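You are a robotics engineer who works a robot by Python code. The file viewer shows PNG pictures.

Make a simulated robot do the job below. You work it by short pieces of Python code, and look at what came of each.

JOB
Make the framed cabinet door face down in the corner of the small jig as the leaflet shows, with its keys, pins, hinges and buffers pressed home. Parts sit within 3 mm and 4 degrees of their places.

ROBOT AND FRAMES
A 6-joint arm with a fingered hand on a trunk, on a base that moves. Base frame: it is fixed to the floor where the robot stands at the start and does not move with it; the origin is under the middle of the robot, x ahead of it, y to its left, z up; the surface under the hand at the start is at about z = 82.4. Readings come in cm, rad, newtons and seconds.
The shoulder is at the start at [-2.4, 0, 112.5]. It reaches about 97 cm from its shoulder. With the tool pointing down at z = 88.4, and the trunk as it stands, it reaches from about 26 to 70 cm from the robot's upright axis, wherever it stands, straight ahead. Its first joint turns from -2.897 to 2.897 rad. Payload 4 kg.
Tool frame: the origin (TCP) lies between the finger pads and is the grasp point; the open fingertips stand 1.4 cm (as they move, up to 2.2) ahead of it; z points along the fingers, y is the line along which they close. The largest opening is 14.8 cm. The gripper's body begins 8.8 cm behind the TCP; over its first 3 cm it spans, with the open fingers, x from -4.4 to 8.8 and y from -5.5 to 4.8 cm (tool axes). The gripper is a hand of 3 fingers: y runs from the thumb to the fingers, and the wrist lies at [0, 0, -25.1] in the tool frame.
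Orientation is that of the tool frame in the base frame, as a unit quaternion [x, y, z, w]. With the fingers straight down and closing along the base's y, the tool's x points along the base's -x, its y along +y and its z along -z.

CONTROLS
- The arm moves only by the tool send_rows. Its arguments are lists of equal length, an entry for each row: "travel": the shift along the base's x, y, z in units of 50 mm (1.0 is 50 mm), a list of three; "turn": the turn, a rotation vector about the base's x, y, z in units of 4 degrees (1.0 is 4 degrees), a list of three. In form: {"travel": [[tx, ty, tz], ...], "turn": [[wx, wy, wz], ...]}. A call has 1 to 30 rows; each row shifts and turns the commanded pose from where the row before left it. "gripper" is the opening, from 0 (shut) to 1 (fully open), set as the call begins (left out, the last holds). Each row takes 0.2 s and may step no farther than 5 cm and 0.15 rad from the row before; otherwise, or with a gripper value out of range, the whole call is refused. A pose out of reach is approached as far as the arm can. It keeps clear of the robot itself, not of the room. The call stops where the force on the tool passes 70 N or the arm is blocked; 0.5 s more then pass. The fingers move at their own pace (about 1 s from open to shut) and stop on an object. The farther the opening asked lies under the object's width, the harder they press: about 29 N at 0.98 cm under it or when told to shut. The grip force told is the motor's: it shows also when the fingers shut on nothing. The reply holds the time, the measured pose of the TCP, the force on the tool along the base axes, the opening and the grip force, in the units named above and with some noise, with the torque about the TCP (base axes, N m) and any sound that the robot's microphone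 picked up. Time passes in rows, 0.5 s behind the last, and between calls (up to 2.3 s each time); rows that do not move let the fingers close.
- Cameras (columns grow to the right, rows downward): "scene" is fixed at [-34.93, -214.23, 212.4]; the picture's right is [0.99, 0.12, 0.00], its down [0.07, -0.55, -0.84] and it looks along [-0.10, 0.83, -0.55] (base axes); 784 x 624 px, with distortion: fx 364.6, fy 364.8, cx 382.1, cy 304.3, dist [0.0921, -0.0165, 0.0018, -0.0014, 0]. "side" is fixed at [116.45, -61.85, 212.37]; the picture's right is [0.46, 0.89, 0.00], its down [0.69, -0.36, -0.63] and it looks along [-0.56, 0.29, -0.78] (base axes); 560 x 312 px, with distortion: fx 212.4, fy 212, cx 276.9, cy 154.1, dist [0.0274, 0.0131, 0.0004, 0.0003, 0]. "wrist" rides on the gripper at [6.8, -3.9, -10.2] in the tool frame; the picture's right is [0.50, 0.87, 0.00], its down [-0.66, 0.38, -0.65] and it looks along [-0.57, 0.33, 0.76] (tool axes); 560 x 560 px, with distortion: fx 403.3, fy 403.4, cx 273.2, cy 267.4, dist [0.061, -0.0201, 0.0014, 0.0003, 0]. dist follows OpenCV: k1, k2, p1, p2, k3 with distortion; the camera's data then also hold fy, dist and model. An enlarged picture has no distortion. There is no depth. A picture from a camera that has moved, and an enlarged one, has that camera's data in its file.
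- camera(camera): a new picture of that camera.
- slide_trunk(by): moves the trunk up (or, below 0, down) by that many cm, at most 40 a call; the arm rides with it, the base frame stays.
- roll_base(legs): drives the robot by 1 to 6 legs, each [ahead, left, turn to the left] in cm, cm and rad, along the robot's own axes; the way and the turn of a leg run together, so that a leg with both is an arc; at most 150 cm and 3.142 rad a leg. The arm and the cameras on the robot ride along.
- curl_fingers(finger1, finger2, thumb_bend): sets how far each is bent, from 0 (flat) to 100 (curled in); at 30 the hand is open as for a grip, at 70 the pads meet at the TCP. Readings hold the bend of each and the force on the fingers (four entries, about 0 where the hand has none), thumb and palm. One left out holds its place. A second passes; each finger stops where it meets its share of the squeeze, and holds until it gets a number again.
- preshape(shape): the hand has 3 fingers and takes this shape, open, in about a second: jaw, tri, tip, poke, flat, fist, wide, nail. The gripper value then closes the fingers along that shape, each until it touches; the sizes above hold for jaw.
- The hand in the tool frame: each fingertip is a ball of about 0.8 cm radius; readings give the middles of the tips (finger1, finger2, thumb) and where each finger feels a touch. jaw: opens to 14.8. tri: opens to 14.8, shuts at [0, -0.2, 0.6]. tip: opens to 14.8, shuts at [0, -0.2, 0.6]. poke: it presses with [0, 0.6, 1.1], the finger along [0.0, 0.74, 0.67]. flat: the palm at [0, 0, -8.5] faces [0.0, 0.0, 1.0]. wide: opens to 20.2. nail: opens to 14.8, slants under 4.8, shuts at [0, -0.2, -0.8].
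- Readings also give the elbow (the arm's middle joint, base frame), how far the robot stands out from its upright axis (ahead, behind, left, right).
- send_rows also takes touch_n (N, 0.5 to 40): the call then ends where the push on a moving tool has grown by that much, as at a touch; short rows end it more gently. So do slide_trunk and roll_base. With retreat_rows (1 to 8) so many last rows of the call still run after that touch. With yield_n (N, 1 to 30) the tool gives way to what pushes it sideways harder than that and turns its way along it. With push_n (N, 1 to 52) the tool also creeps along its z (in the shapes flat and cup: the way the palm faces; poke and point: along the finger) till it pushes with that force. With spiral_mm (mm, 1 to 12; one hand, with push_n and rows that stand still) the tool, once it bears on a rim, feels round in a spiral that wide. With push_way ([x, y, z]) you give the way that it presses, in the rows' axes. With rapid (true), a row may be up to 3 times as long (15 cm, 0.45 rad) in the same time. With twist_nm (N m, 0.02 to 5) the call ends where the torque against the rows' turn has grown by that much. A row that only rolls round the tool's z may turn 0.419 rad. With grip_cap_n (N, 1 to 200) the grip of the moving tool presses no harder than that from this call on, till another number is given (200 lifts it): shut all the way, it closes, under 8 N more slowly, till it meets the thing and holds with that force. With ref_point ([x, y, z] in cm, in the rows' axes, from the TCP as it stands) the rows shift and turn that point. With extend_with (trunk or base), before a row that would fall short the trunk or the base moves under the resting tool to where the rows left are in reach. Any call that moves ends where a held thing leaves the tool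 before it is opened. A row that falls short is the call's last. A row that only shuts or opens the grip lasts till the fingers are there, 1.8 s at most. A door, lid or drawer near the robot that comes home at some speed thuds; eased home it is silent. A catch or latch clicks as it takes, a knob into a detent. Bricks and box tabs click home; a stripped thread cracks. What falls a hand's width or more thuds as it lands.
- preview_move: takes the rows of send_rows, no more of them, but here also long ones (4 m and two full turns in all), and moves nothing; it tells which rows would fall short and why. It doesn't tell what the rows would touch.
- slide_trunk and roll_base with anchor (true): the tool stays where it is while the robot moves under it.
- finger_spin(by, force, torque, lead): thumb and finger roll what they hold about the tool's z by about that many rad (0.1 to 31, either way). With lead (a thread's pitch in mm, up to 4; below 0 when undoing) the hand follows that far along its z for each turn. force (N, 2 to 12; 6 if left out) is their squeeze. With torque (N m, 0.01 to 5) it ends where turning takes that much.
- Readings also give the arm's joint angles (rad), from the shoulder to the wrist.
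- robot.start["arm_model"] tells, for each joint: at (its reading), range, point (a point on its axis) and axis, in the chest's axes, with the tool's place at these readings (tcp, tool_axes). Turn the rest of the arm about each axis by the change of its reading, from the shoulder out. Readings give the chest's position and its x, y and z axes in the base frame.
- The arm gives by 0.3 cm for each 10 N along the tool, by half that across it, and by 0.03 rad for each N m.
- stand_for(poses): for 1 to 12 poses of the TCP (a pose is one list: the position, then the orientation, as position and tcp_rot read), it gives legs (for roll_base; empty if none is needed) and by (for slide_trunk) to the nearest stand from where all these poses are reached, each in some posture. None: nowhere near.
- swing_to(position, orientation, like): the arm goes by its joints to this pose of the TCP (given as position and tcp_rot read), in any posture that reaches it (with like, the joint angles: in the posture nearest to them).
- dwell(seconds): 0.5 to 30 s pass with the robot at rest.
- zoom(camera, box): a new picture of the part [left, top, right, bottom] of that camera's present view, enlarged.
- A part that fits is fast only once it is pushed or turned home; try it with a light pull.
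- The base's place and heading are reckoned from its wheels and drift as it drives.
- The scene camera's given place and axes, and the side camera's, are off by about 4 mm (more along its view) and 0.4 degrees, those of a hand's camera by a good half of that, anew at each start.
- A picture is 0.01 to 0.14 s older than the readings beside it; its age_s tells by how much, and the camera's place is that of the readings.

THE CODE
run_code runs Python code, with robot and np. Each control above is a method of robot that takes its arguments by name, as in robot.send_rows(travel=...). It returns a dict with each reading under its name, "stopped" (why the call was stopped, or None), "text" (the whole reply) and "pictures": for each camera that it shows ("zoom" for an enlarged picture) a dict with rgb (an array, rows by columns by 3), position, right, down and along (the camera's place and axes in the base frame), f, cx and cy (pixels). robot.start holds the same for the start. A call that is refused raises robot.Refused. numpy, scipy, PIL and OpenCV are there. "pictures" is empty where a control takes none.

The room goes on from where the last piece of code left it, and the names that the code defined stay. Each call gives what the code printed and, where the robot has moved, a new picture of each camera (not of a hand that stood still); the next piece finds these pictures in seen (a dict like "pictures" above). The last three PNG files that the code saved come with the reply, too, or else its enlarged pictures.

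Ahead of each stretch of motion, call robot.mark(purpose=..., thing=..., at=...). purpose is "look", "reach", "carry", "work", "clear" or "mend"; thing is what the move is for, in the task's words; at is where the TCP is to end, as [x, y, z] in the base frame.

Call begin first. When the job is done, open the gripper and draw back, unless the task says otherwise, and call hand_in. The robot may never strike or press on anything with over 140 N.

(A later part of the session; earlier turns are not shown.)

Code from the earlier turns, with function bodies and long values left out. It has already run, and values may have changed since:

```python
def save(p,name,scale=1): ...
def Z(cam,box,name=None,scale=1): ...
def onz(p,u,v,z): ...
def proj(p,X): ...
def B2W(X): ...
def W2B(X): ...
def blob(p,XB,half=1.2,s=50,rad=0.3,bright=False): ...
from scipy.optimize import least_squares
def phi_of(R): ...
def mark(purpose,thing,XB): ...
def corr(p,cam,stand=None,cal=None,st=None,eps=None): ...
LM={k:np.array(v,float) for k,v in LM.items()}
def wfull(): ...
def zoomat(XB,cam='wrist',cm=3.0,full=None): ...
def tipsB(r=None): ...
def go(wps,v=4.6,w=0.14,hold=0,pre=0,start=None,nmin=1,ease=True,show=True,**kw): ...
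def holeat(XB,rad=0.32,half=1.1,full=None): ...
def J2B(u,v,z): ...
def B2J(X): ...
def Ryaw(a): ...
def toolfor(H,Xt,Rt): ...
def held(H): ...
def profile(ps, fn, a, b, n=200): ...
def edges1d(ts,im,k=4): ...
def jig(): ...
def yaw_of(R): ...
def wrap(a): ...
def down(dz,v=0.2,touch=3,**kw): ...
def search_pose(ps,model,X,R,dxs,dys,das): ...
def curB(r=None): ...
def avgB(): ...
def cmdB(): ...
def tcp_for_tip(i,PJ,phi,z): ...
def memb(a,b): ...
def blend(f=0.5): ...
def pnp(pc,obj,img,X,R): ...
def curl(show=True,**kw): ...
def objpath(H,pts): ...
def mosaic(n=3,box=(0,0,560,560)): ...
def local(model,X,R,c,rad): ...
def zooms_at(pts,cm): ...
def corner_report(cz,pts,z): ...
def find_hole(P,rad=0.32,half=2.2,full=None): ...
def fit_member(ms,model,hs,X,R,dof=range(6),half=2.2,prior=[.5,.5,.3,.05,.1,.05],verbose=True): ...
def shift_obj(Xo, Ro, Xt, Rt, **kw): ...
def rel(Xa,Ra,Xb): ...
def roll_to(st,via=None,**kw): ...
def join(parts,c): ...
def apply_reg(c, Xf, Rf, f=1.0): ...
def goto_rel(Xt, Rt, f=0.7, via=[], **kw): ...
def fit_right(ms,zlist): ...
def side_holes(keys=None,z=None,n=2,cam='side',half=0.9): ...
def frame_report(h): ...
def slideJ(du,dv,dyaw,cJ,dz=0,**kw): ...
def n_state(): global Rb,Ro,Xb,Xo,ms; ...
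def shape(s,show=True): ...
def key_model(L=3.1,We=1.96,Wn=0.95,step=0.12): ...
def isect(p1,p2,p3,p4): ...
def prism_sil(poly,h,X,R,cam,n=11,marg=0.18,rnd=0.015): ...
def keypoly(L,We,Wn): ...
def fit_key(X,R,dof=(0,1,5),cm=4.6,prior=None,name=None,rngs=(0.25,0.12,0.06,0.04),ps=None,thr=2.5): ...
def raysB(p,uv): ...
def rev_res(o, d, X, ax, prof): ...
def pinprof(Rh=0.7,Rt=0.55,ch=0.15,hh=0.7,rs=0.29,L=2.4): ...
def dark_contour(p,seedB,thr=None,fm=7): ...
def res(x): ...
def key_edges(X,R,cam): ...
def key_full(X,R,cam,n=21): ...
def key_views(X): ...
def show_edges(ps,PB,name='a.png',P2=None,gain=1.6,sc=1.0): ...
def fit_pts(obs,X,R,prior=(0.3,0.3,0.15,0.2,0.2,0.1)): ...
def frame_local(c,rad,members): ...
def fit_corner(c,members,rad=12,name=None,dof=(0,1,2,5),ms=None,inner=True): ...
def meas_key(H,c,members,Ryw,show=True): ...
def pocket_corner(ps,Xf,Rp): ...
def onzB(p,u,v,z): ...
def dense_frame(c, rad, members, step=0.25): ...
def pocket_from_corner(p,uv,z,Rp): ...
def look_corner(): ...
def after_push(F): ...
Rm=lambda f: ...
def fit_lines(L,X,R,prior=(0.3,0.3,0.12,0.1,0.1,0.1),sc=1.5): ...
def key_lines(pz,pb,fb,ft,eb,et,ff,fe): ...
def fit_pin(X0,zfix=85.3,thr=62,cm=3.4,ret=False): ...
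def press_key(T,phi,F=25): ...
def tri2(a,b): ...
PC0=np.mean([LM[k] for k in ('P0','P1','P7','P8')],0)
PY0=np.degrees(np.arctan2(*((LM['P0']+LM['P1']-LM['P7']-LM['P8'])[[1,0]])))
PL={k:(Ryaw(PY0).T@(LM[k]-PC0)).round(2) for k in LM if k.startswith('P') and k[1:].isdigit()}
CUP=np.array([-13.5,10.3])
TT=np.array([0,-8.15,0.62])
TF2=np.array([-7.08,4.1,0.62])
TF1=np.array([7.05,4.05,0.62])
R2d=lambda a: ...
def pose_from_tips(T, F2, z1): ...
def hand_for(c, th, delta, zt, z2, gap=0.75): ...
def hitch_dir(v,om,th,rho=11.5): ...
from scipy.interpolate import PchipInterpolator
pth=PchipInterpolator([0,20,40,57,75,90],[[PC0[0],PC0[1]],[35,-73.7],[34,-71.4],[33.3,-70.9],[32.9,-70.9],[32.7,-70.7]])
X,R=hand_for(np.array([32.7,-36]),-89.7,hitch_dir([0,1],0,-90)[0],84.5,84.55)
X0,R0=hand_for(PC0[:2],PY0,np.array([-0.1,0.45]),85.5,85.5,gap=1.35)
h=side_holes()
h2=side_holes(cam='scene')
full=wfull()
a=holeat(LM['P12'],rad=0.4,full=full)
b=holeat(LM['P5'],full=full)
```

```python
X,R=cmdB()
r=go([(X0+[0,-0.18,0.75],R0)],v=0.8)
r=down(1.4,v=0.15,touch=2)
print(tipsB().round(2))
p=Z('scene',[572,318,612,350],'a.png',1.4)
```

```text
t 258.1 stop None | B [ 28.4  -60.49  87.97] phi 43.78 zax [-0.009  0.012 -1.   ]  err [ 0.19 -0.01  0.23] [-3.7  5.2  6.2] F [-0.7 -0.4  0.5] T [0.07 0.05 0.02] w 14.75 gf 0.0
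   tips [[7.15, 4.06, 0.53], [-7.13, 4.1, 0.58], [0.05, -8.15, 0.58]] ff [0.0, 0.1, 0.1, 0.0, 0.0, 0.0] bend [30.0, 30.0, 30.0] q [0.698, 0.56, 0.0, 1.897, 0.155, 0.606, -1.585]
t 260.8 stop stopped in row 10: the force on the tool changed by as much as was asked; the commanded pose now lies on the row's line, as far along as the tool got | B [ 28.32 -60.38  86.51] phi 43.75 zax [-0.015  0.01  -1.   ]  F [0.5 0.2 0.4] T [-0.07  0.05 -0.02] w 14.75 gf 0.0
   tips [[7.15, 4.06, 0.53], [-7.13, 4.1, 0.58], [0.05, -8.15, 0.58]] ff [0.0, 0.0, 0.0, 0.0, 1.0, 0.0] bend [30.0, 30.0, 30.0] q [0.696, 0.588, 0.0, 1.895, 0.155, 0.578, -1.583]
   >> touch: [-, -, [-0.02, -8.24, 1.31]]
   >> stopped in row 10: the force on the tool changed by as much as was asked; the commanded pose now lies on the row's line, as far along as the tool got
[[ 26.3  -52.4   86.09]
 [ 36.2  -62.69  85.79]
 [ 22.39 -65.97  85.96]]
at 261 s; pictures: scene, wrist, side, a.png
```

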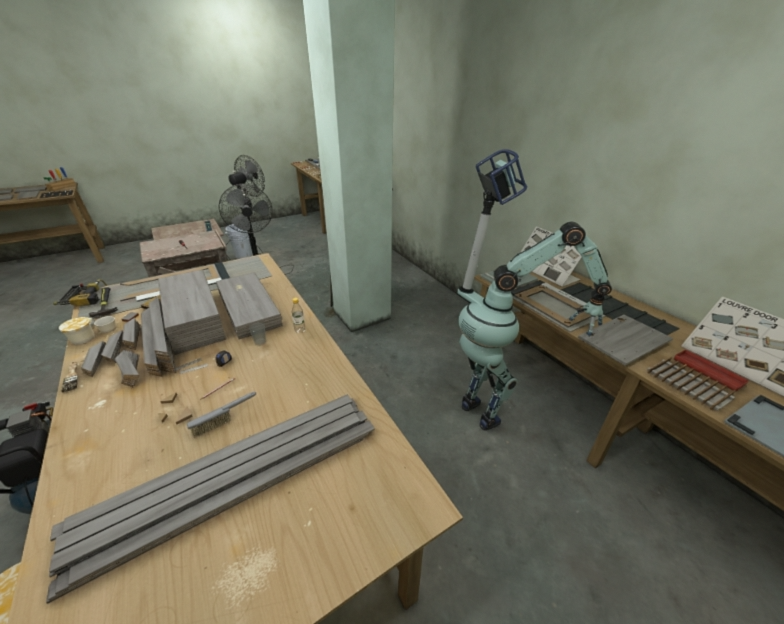

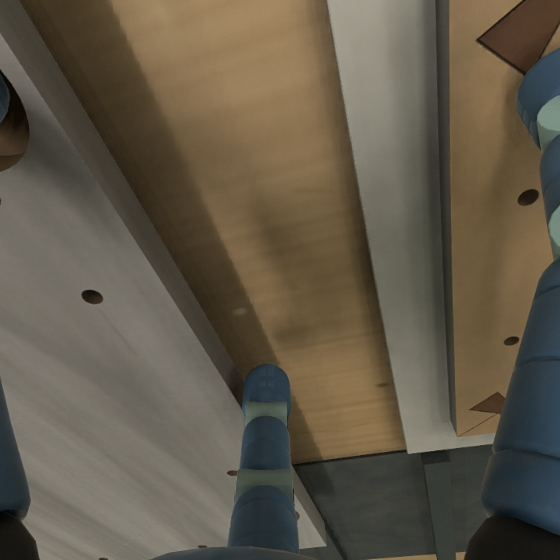

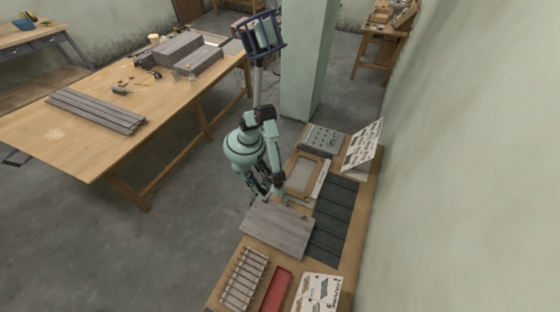

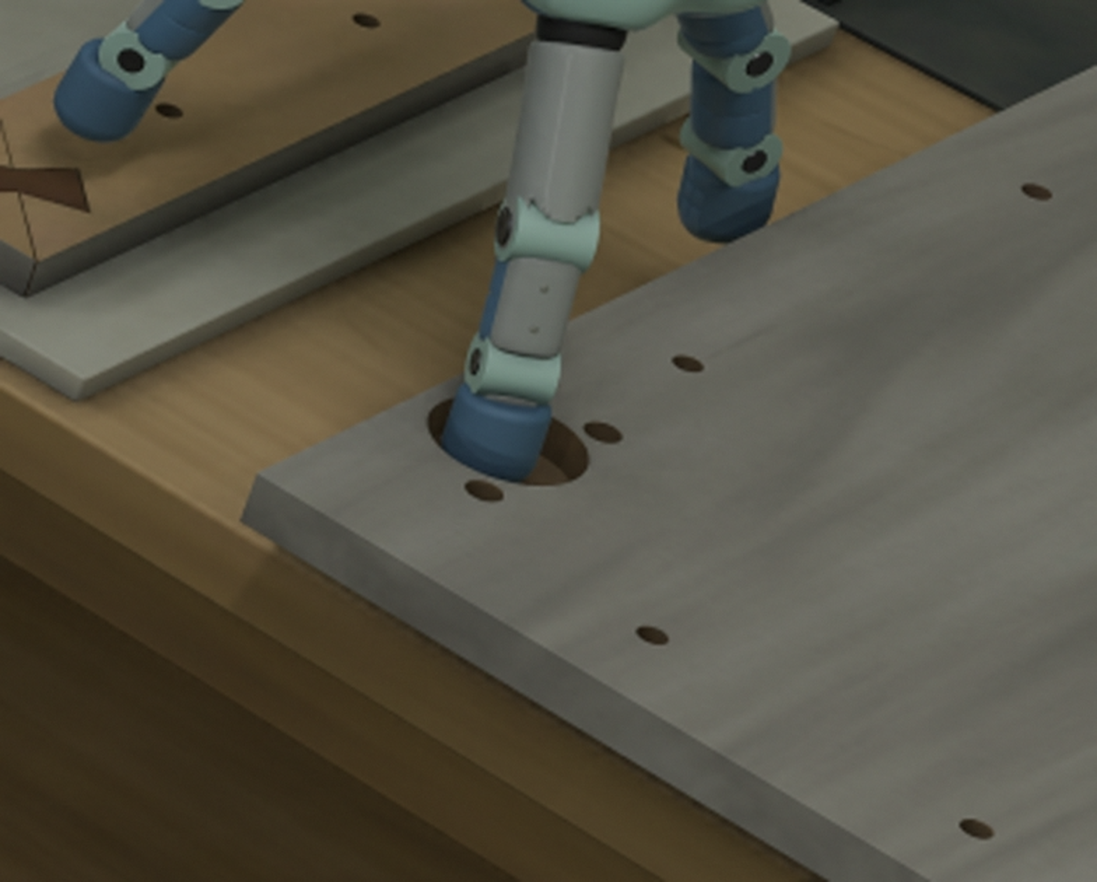

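```python
def panel_pose(c,th,z=86.49,tilt=0.0,cams=('side',),keys=('P0','P1','P2','P4','P6','P7','P8','P9','P3','P5'),half=1.6,verbose=True):
    # tilt: dz per cm of bench y
    A=[];Bq=[]
    for cam in cams:
        full=robot.camera(camera=cam)['pictures'][cam]
        for k in keys:
            xy=c+R2d(th)@PL[k][:2]; P=np.r_[xy,z+tilt*(xy[1]-c[1])]; p=zoomat(P,cam=cam,cm=4,full=full)
            b=blob(corr(p,cam),P,half=half,rad=0.3)
            if b is not None and b[2]>15 and abs(b[1]-0.62)<0.15: A.append(PL[k][:2]); Bq.append(b[0][:2])
    A=np.array(A);Bq=np.array(Bq)
    f=lambda x: (x[:2]+A@R2d(x[2]).T-Bq).ravel()
    s=least_squares(f,np.r_[c,th],loss='soft_l1',f_scale=0.1); s=least_squares(f,s.x,loss='cauchy',f_scale=0.03); e=np.linalg.norm(s.fun.reshape(-1,2),axis=1)
    if verbose: print('panel',s.x.round(2),'n',len(A),'res',e.round(2))
    return s.x[:2],s.x[2]
def rot_wps(angles,off=np.zeros(2),dth=0):
    W=[]
    for a in angles:
        d=hitch_dir(pth(a,1),-np.radians(1),PY0-a)[0]; W.append(hand_for(pth(a)+off,PY0-a+dth,d,85.3,85.35))
    return W
Xe,Re=hand_for(np.array([32.7,-70.7]),-89.7,np.array([-0.1,1]),85.3,85.35)
mark('carry','panel',[50.6,-27,85.9])
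off=np.array([0,-0.12])
r=go(rot_wps([0,5,10,15,20,25,30,35],off),v=0.5,w=0.04,touch_n=22)
c,th=panel_pose(pth(35),PY0-35); print(pth(35))
```

```text
t 266.5 stop None | B [ 37.27 -54.32  86.73] phi 4.97 zax [ 0.019  0.013 -1.   ]  err [-0.07 -0.11 -0.09] [-2.  -7.9 17. ] F [ 0.1 -0.8  0.5] T [0.   0.02 0.55] w 14.76 gf 0.0
   tips [[7.15, 4.06, 0.53], [-7.03, 4.03, 0.66], [0.05, -8.15, 0.58]] ff [0.0, 3.3, 0.0, 0.0, 4.9, 0.0] bend [30.0, 30.0, 30.0] q [0.504, 0.628, 0.0, 1.765, 0.145, 0.627, -0.7]
   >> touch: [-, [-7.84, 3.84, 0.52], [0.38, -7.96, 0.6]]
panel [ 34.72 -72.02 -32.62] n 10 res [0.01 0.01 0.01 0.02 0.01 0.   0.02 0.03 0.01 0.02]
[ 34.2372493  -71.76932065]
at 267 s; pictures: scene, wrist, side, 1832_zoom.png, 1833_zoom.png, 1834_zoom.png
```

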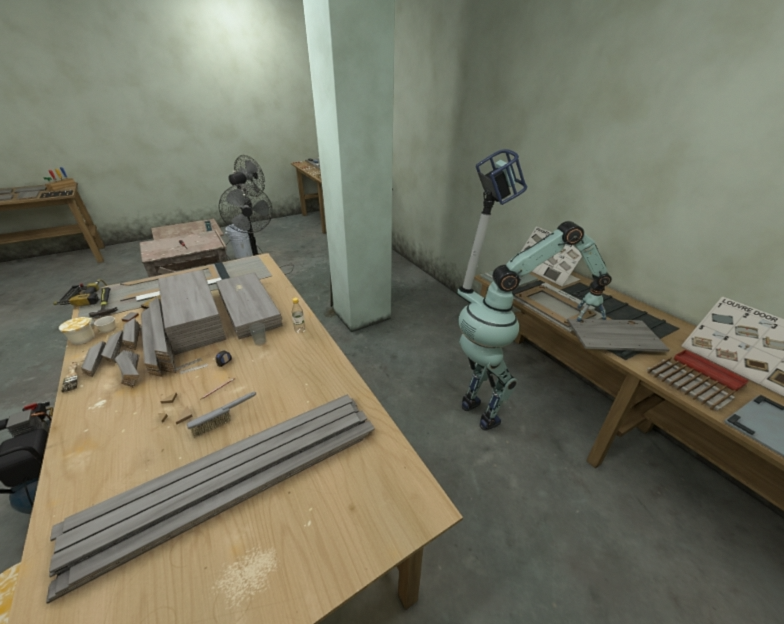

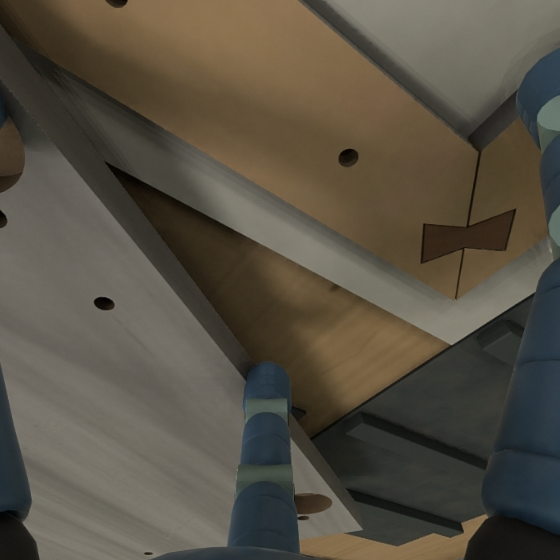

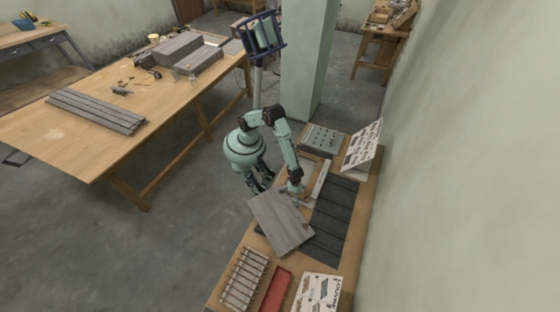

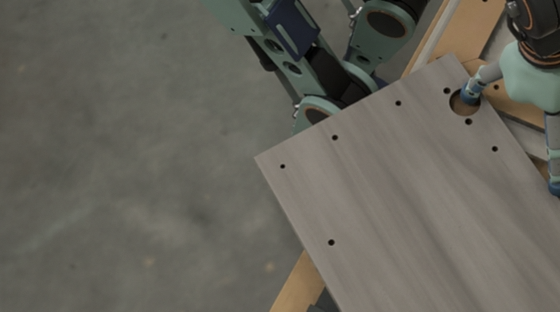

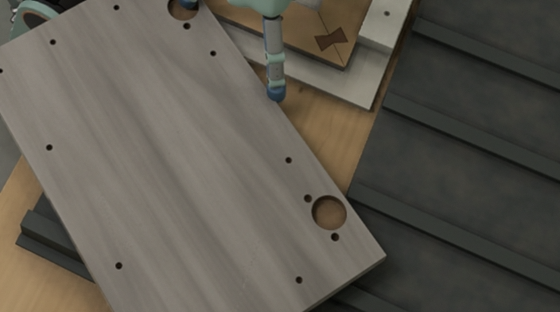

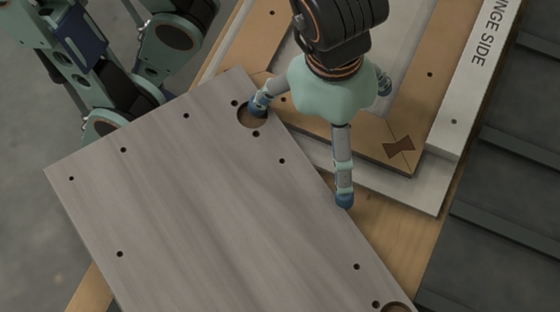

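```python
pS=corr(zoomat([26,-83,84],cam='side',cm=14),'side'); pC=corr(zoomat([26,-83,84],cam='scene',cm=14),'scene')
save(np.clip(pS['rgb']*2.0,0,255).astype(np.uint8),'a.png',2); save(np.clip(pC['rgb']*2.4,0,255).astype(np.uint8),'b.png',1.4)
```

```text
at 267 s; pictures: a.png, b.png
```

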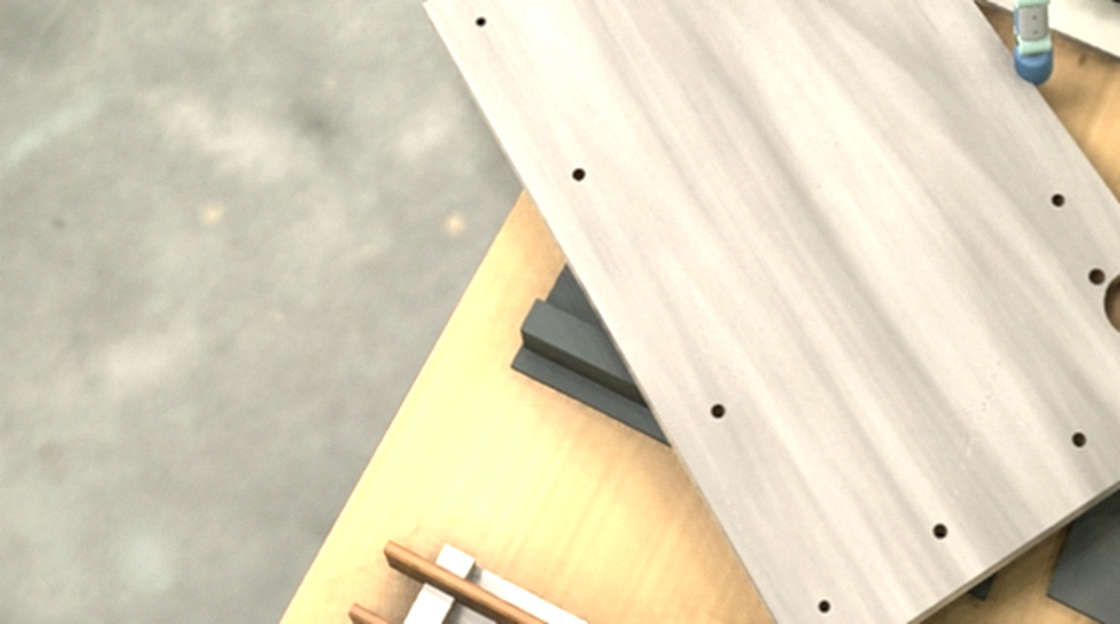

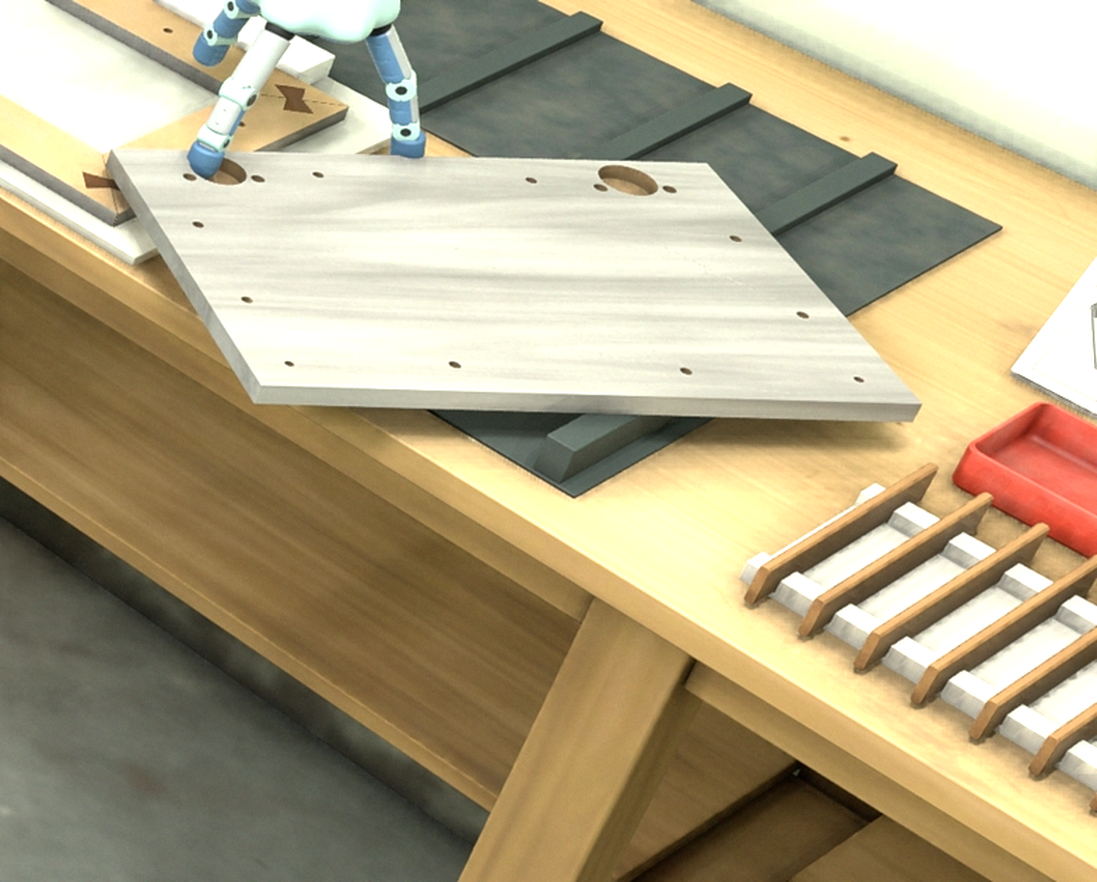

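```python
print('batten top near-left',tri2((pS,(538,299),2),(pC,(547,434),1.4)))
print('batten top near-right',tri2((pS,(521,331),2),(pC,(576,451),1.4)))
print('mat near-right',tri2((pS,(511,367),2),(pC,(575,494),1.4)))
print('panel corner top',tri2((pS,(424,3),2),(pC,(259,386),1.4)))
P=np.array(tri2((pS,(424,3),2),(pC,(259,386),1.4))[0]); print([ (t,(proj(pC,B2W(P-[0,0,t]))*1.4).round(0)) for t in (1.4,1.5,1.6)])
```

```text
batten top near-left (array([ 24.35, -82.75,  84.87]), np.float64(0.07))
batten top near-right (array([ 24.38, -84.55,  84.87]), np.float64(0.02))
mat near-right (array([ 24.17, -85.59,  82.27]), np.float64(0.1))
panel corner top (array([ 11.36, -71.85,  86.28]), np.float64(0.05))
[(1.4, array([252., 403.])), (1.5, array([251., 404.])), (1.6, array([251., 406.]))]
at 267 s; pictures: none, as the robot has not moved
```

```python
W=rot_wps([40,45,50,55,60,65,70,75,80,85],np.zeros(2))
d=hitch_dir(pth(89,1),-np.radians(1),-90)[0]; W.append(hand_for(np.array([32.3,-70.7]),-91.3,d,85.3,85.35))
r=go(W,v=0.9,w=0.055)
c,th=panel_pose(np.array([32.8,-70.7]),-89.3,keys=('P0','P1','P2','P4','P6','P7','P8','P9'))
p=Z('scene',[570,300,670,380],'a.png',1.4)
```

```text
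t 271.0 stop None | B [ 48.77 -63.85  86.81] phi -51.93 zax [ 0.022 -0.002 -1.   ]  err [-0.03  0.   -0.01] [-1.2 -3.2 17.4] F [ 1.5 -0.2  3. ] T [0.17 0.11 0.55] w 14.79 gf 0.0
   tips [[7.15, 4.06, 0.53], [-6.98, 4.26, 0.54], [0.05, -8.15, 0.58]] ff [0.1, 4.5, 0.1, 0.1, 4.9, 0.1] bend [30.0, 30.0, 30.0] q [0.543, 0.967, 0.0, 1.047, 0.093, 0.995, 0.325]
   >> touch: [-, [-7.72, 4.0, 0.36], [0.36, -7.87, 0.61]]
panel [ 32.61 -71.42 -88.95] n 8 res [0.04 0.03 0.04 0.01 0.03 0.02 0.03 0.04]
at 271 s; pictures: scene, wrist, side, a.png
```

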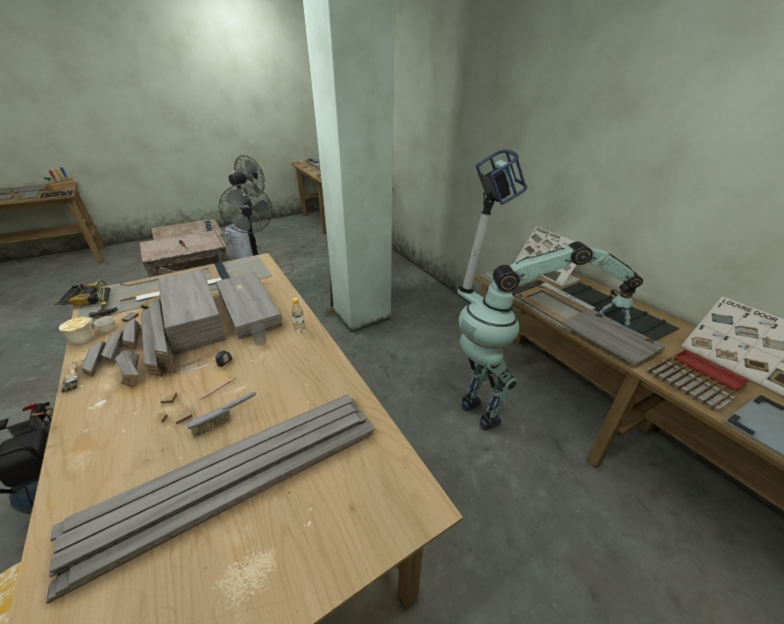

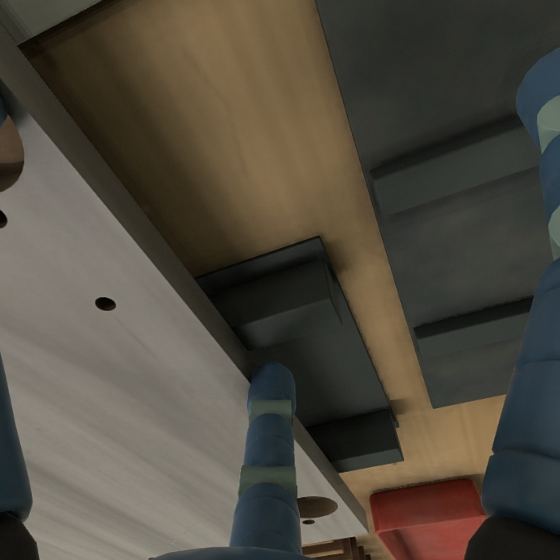

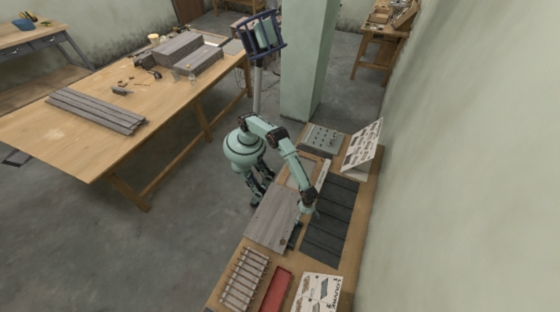

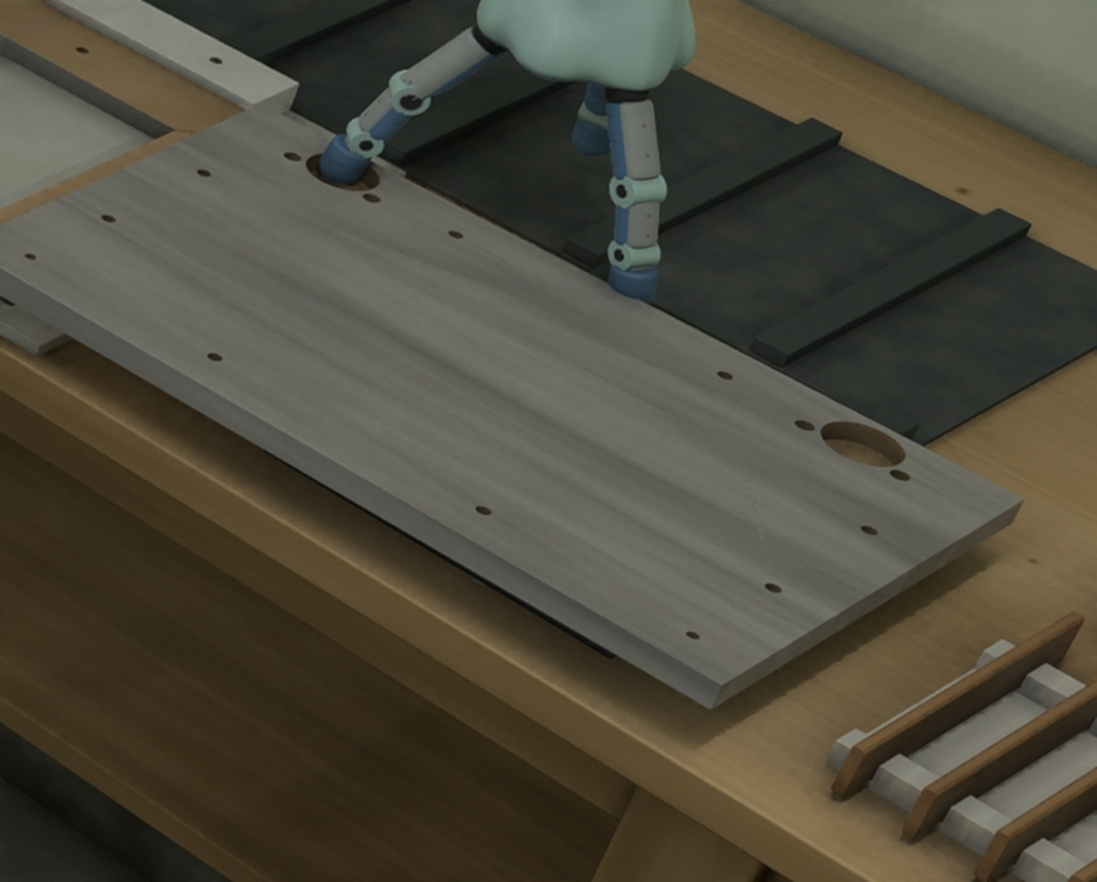

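```python
pw=corr(wfull(),'wrist'); print(W2B(onz(pw,335,298,84.95)),W2B(onz(pw,325,262,82.4)))
yb=-68.9; Dp=0.95
def slide_wp(cy,cx=32.4,th=-91.2):
    d=cy-yb; f=np.clip((d+1.2)/2.7,0,1); s=f*Dp/(19.8+max(d,0)); dc=s*(13.5+d); df=s*(0.3+max(d,0))
    zt=85.3-dc; z2=min(85.35-df,np.interp(d,[2,16],[85.35,84.72]))
    if d>21: zt=84.42; z2=84.72
    return hand_for(np.array([cx,cy]),th,np.array([-0.8,0.59]),zt,z2)
r=go([slide_wp(y) for y in (-70.2,-69,-68,-67.3,-66,-63,-60)],v=0.5,w=0.04,touch_n=18)
print(tipsB().round(2))
c,th=panel_pose(np.array([32.7,-60.3]),-89.3,z=86.49-0.29,tilt=-0.033,keys=('P0','P1','P2','P4','P6','P7','P8','P9'))
p=Z('scene',[550,290,650,370],'a.png',1.4)
```

```text
[ 49.76463124 -69.06227975  84.95      ] [ 49.60650538 -69.19853056  82.4       ]
t 276.5 stop None | B [ 48.52 -52.35  86.26] phi -50.44 zax [ 0.044 -0.031 -0.999]  err [-0.15 -0.09 -0.1 ] [-3.5 -3.1 12.2] F [ 0.7 -3.8  1.1] T [0.04 0.04 0.47] w 14.78 gf 0.0
   tips [[7.15, 4.06, 0.53], [-7.16, 4.08, 0.65], [0.0, -8.11, 0.57]] ff [0.1, 2.0, 0.0, 0.1, 5.4, 0.1] bend [30.0, 30.0, 30.0] q [0.372, 0.799, 0.0, 1.396, 0.049, 0.768, 0.48]
   >> touch: [-, [-7.72, 3.75, 0.39], [0.44, -8.05, 0.63]]
[[ 56.64 -50.93  86.05]
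 [ 45.63 -60.07  85.72]
 [ 43.39 -46.12  85.27]]
panel [ 32.4  -60.35 -88.51] n 8 res [0.04 0.01 0.02 0.02 0.03 0.04 0.05 0.07]
at 277 s; pictures: scene, wrist, side, a.png
```

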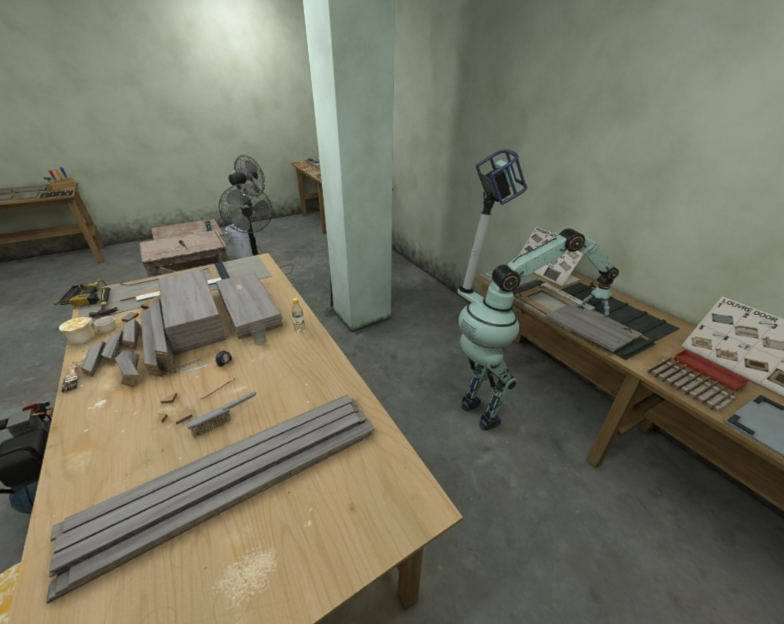

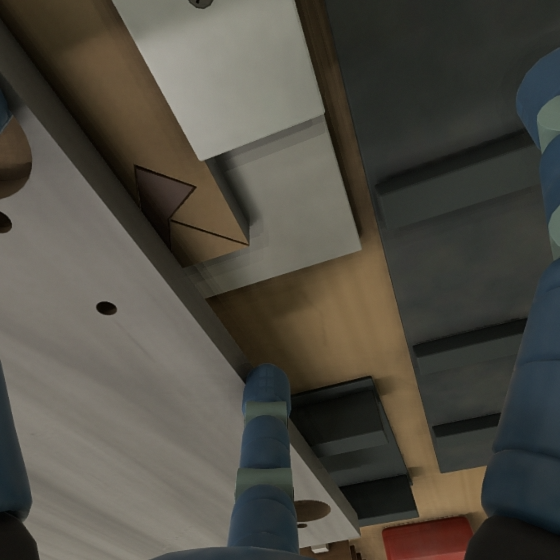

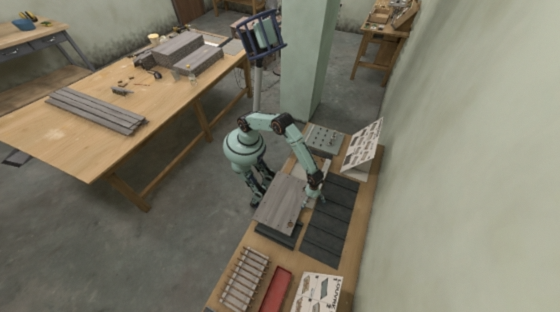

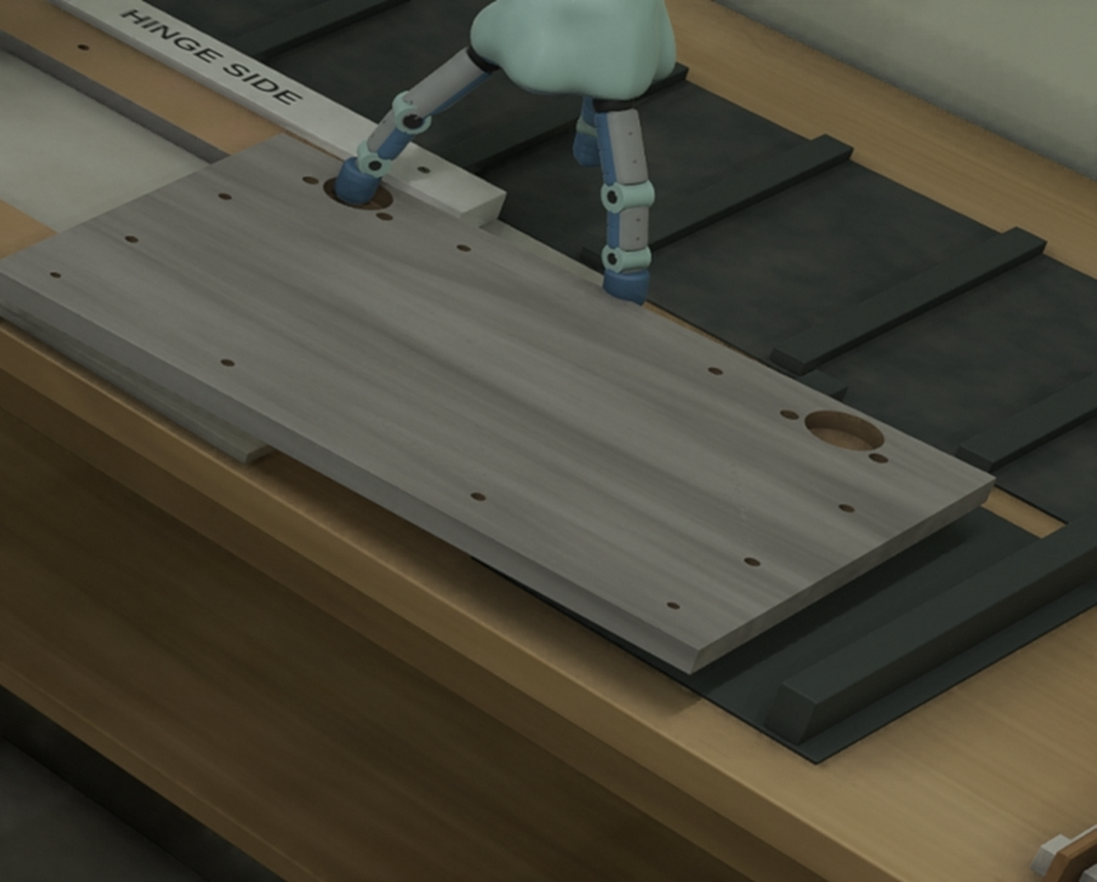

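```python
r=go([slide_wp(y,th=t) for y,t in ((-57,-91.7),(-53,-92.2),(-50,-92.2),(-47.5,-92.2),(-45,-92.2))],v=0.8,w=0.04)
print(tipsB().round(2))
c,th=panel_pose(np.array([32.5,-45.3]),-89.5,z=85.5,keys=('P0','P1','P2','P4','P6','P7','P8','P9'))
p=Z('scene',[520,270,640,366],'a.png',1.4)
```

```text
t 280.8 stop None | B [ 48.68 -37.71  85.9 ] phi -51.09 zax [ 0.032 -0.022 -0.999]  err [-0.13 -0.15 -0.21] [-5.8 -0.1 18.5] F [-1.  -4.6  3.1] T [0.18 0.15 0.63] w 14.79 gf 0.1
   tips [[7.15, 4.06, 0.53], [-7.21, 4.02, 0.6], [0.0, -8.11, 0.57]] ff [0.1, 2.5, 0.0, 0.0, 6.5, 0.0] bend [30.0, 29.0, 30.0] q [0.131, 0.73, 0.0, 1.543, -0.002, 0.702, 0.768]
   >> touch: [-, [-7.75, 3.8, 0.57], [0.44, -8.24, 0.62]]
[[ 56.81 -36.38  85.6 ]
 [ 45.62 -45.38  85.37]
 [ 43.61 -31.41  85.03]]
panel [ 32.39 -45.59 -89.39] n 8 res [0.03 0.01 0.02 0.04 0.02 0.02 0.01 0.01]
at 281 s; pictures: scene, wrist, side, a.png
```

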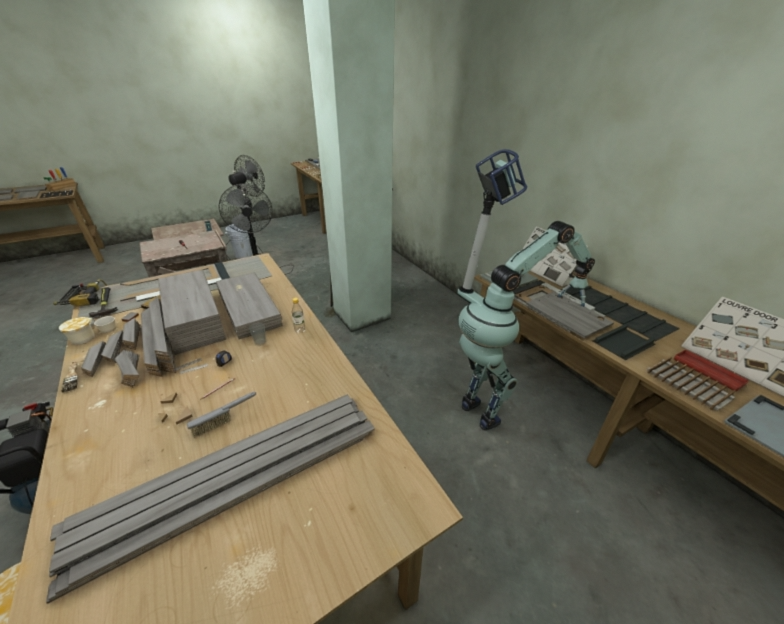

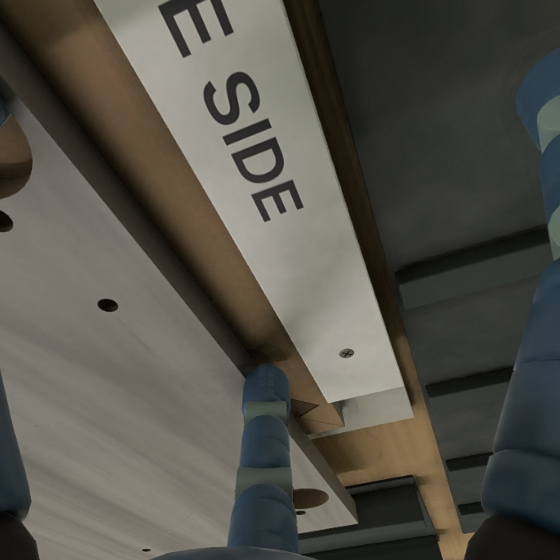

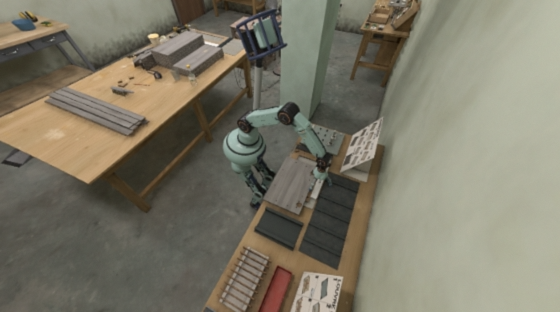

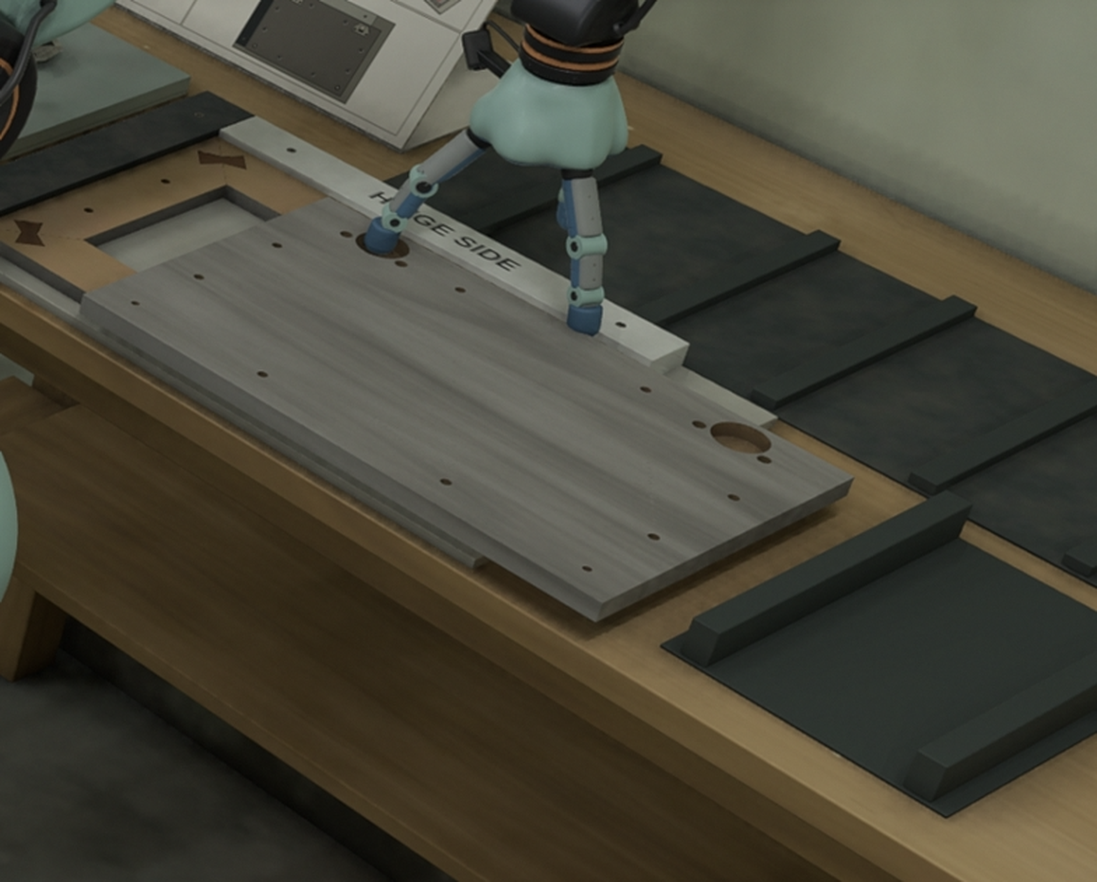

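```python
CT=J2B(12.595,19.8,85.5)[:2]; print(CT)
def fin_wp(cx,cy,th,dl=(-0.72,0.69)): return hand_for(np.array([cx,cy]),th,np.array(dl),84.52,84.92)
r=go([fin_wp(33.0,-41.5,-92.2),fin_wp(34.0,-37.5,-92.2),fin_wp(34.4,-34.9,-92.2)],v=0.5,w=0.04,touch_n=14)
print(tipsB().round(2))
c,th=panel_pose(np.array([34.4,-35.4]),-89.5,z=85.5,keys=('P0','P1','P2','P4','P6','P7','P8','P9'))
p=Z('side',[270,150,340,200],'a.png',2)
```

```text
[ 34.74569307 -34.15697079]
t 286.1 stop stopped in row 22: the force on the tool changed by as much as was asked; the commanded pose now lies on the row's line, as far along as the tool got | B [ 50.63 -27.65  86.15] phi -51.60 zax [ 0.043 -0.032 -0.999]  F [ 0.7 -1.6  0.8] T [-0.01  0.04  0.41] w 14.74 gf 0.2
   tips [[7.15, 4.06, 0.53], [-7.09, 4.12, 0.6], [0.0, -8.11, 0.57]] ff [0.0, 2.3, 0.0, 0.0, 3.0, 0.0] bend [30.0, 30.0, 30.0] q [-0.051, 0.756, 0.0, 1.478, -0.061, 0.735, 0.998]
   >> touch: [-, [-7.82, 4.1, 0.74], [0.52, -8.64, 0.5]]
   >> stopped in row 22: the force on the tool changed by as much as was asked; the commanded pose now lies on the row's line, as far along as the tool got
[[ 58.77 -26.4   85.92]
 [ 47.66 -35.3   85.66]
 [ 45.62 -21.32  85.16]]
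panel [ 34.66 -35.55 -89.93] n 8 res [0.01 0.   0.01 0.02 0.02 0.02 0.02 0.01]
at 286 s; pictures: scene, wrist, side, a.png
```

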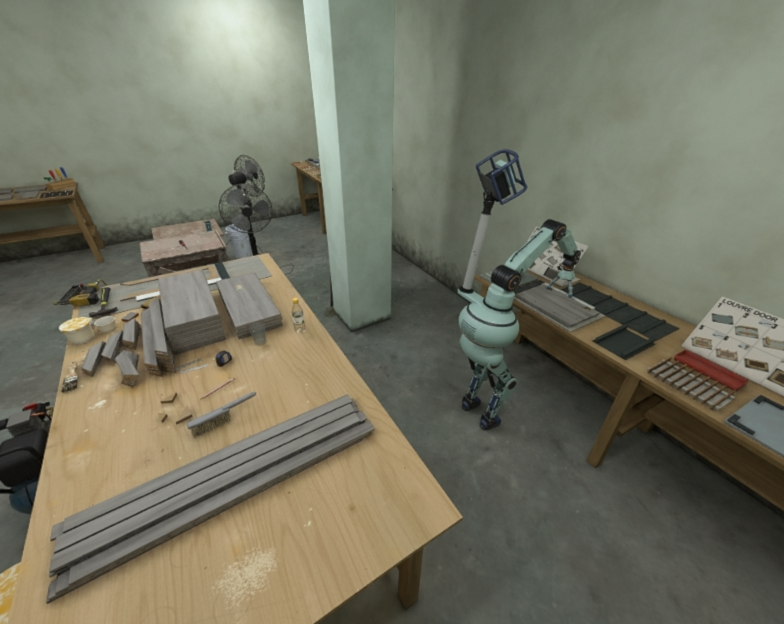

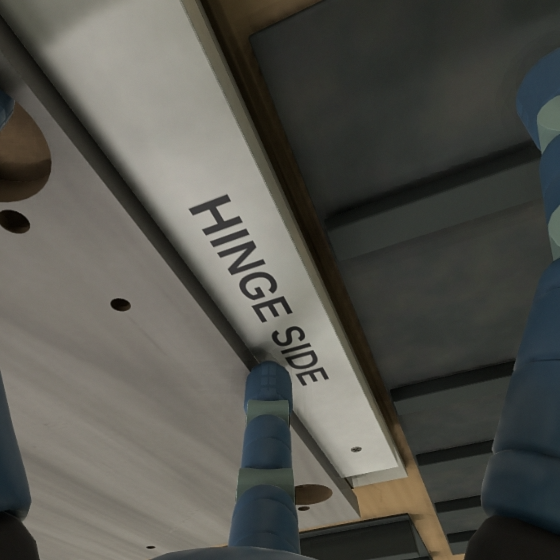

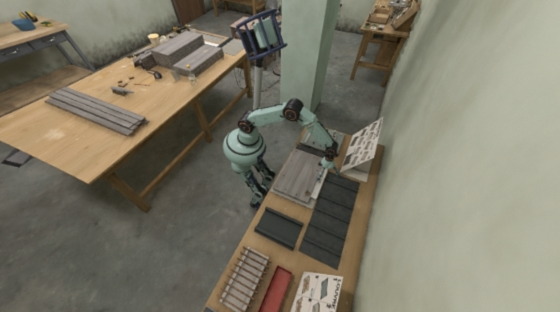

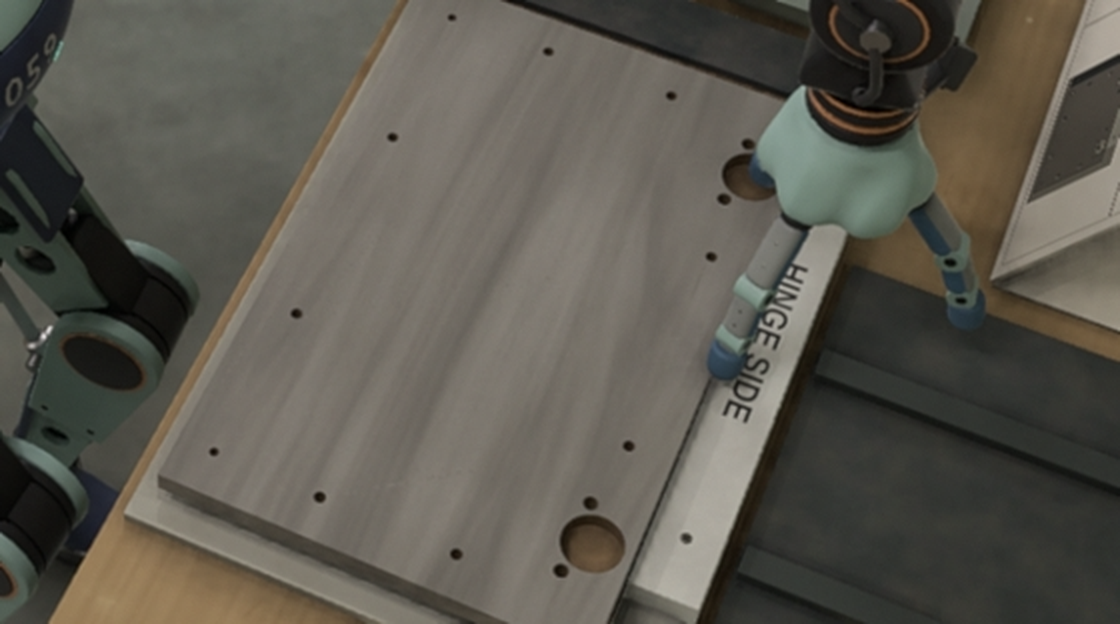

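```python
X,R=cmdB(); T=X+R@TT; Rn=Ryaw(2.2)@R
def thumb_at(T,R): return (T-R@TT,R)
r=go([thumb_at(T+[0.0,0.5,0],Rn),thumb_at(T+[-0.03,2.4,0],Rn)],v=0.2,w=0.02,touch_n=13,ease=False)
print(tipsB().round(2))
c,th=panel_pose(CT,-89.7,z=85.5,keys=('P0','P1','P2','P4','P6','P7','P8','P9','P3','P5'),half=1.0); print(B2J(np.r_[c,85.5]))
```

```text
t 287.2 stop stopped in row 3: the force on the tool changed by as much as was asked; the commanded pose now lies on the row's line, as far along as the tool got | B [ 50.83 -27.59  86.13] phi -51.08 zax [ 0.042 -0.034 -0.999]  F [ 0.7 -1.6  1.6] T [-0.03  0.05  0.17] w 14.75 gf 0.0
   tips [[7.15, 4.06, 0.53], [-7.11, 4.17, 0.54], [0.04, -8.23, 0.55]] ff [0.1, 1.4, 0.0, 0.1, 1.3, 0.1] bend [30.0, 30.0, 30.0] q [-0.052, 0.759, 0.0, 1.473, -0.061, 0.74, 0.991]
   >> touch: [-, [-7.74, 4.1, 0.74], [0.43, -8.81, 0.53]]
   >> stopped in row 3: the force on the tool changed by as much as was asked; the commanded pose now lies on the row's line, as far along as the tool got
[[ 58.96 -26.27  85.89]
 [ 47.94 -35.32  85.73]
 [ 45.72 -21.19  85.14]]
Traceback (most recent call last):
  File "code160", line 5, in <module>
    c,th=panel_pose(CT,-89.7,z=85.5,keys=('P0','P1','P2','P4','P6','P7','P8','P9','P3','P5'),half=1.0); print(B2J(np.r_[c,85.5]))
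         ~~~~~~~~~~^^^^^^^^^^^^^^^^^^^^^^^^^^^^^^^^^^^^^^^^^^^^^^^^^^^^^^^^^^^^^^^^^^^^^^^^^^^^^^^^^^^
  File "code153", line 12, in panel_pose
    s=least_squares(f,np.r_[c,th],loss='soft_l1',f_scale=0.1); s=least_squares(f,s.x,loss='cauchy',f_scale=0.03); e=np.linalg.norm(s.fun.reshape(-1,2),axis=1)
  File "code153", line 11, in <lambda>
    f=lambda x: (x[:2]+A@R2d(x[2]).T-Bq).ravel()
                       ~^~~~~~~~~~~~
ValueError: matmul: Input operand 1 has a mismatch in its core dimension 0, with gufunc signature (n?,k),(k,m?)->(n?,m?) (size 2 is different from 0)
at 287 s; pictures: scene, wrist, side, 1910_zoom.png, 1911_zoom.png, 1912_zoom.png
```

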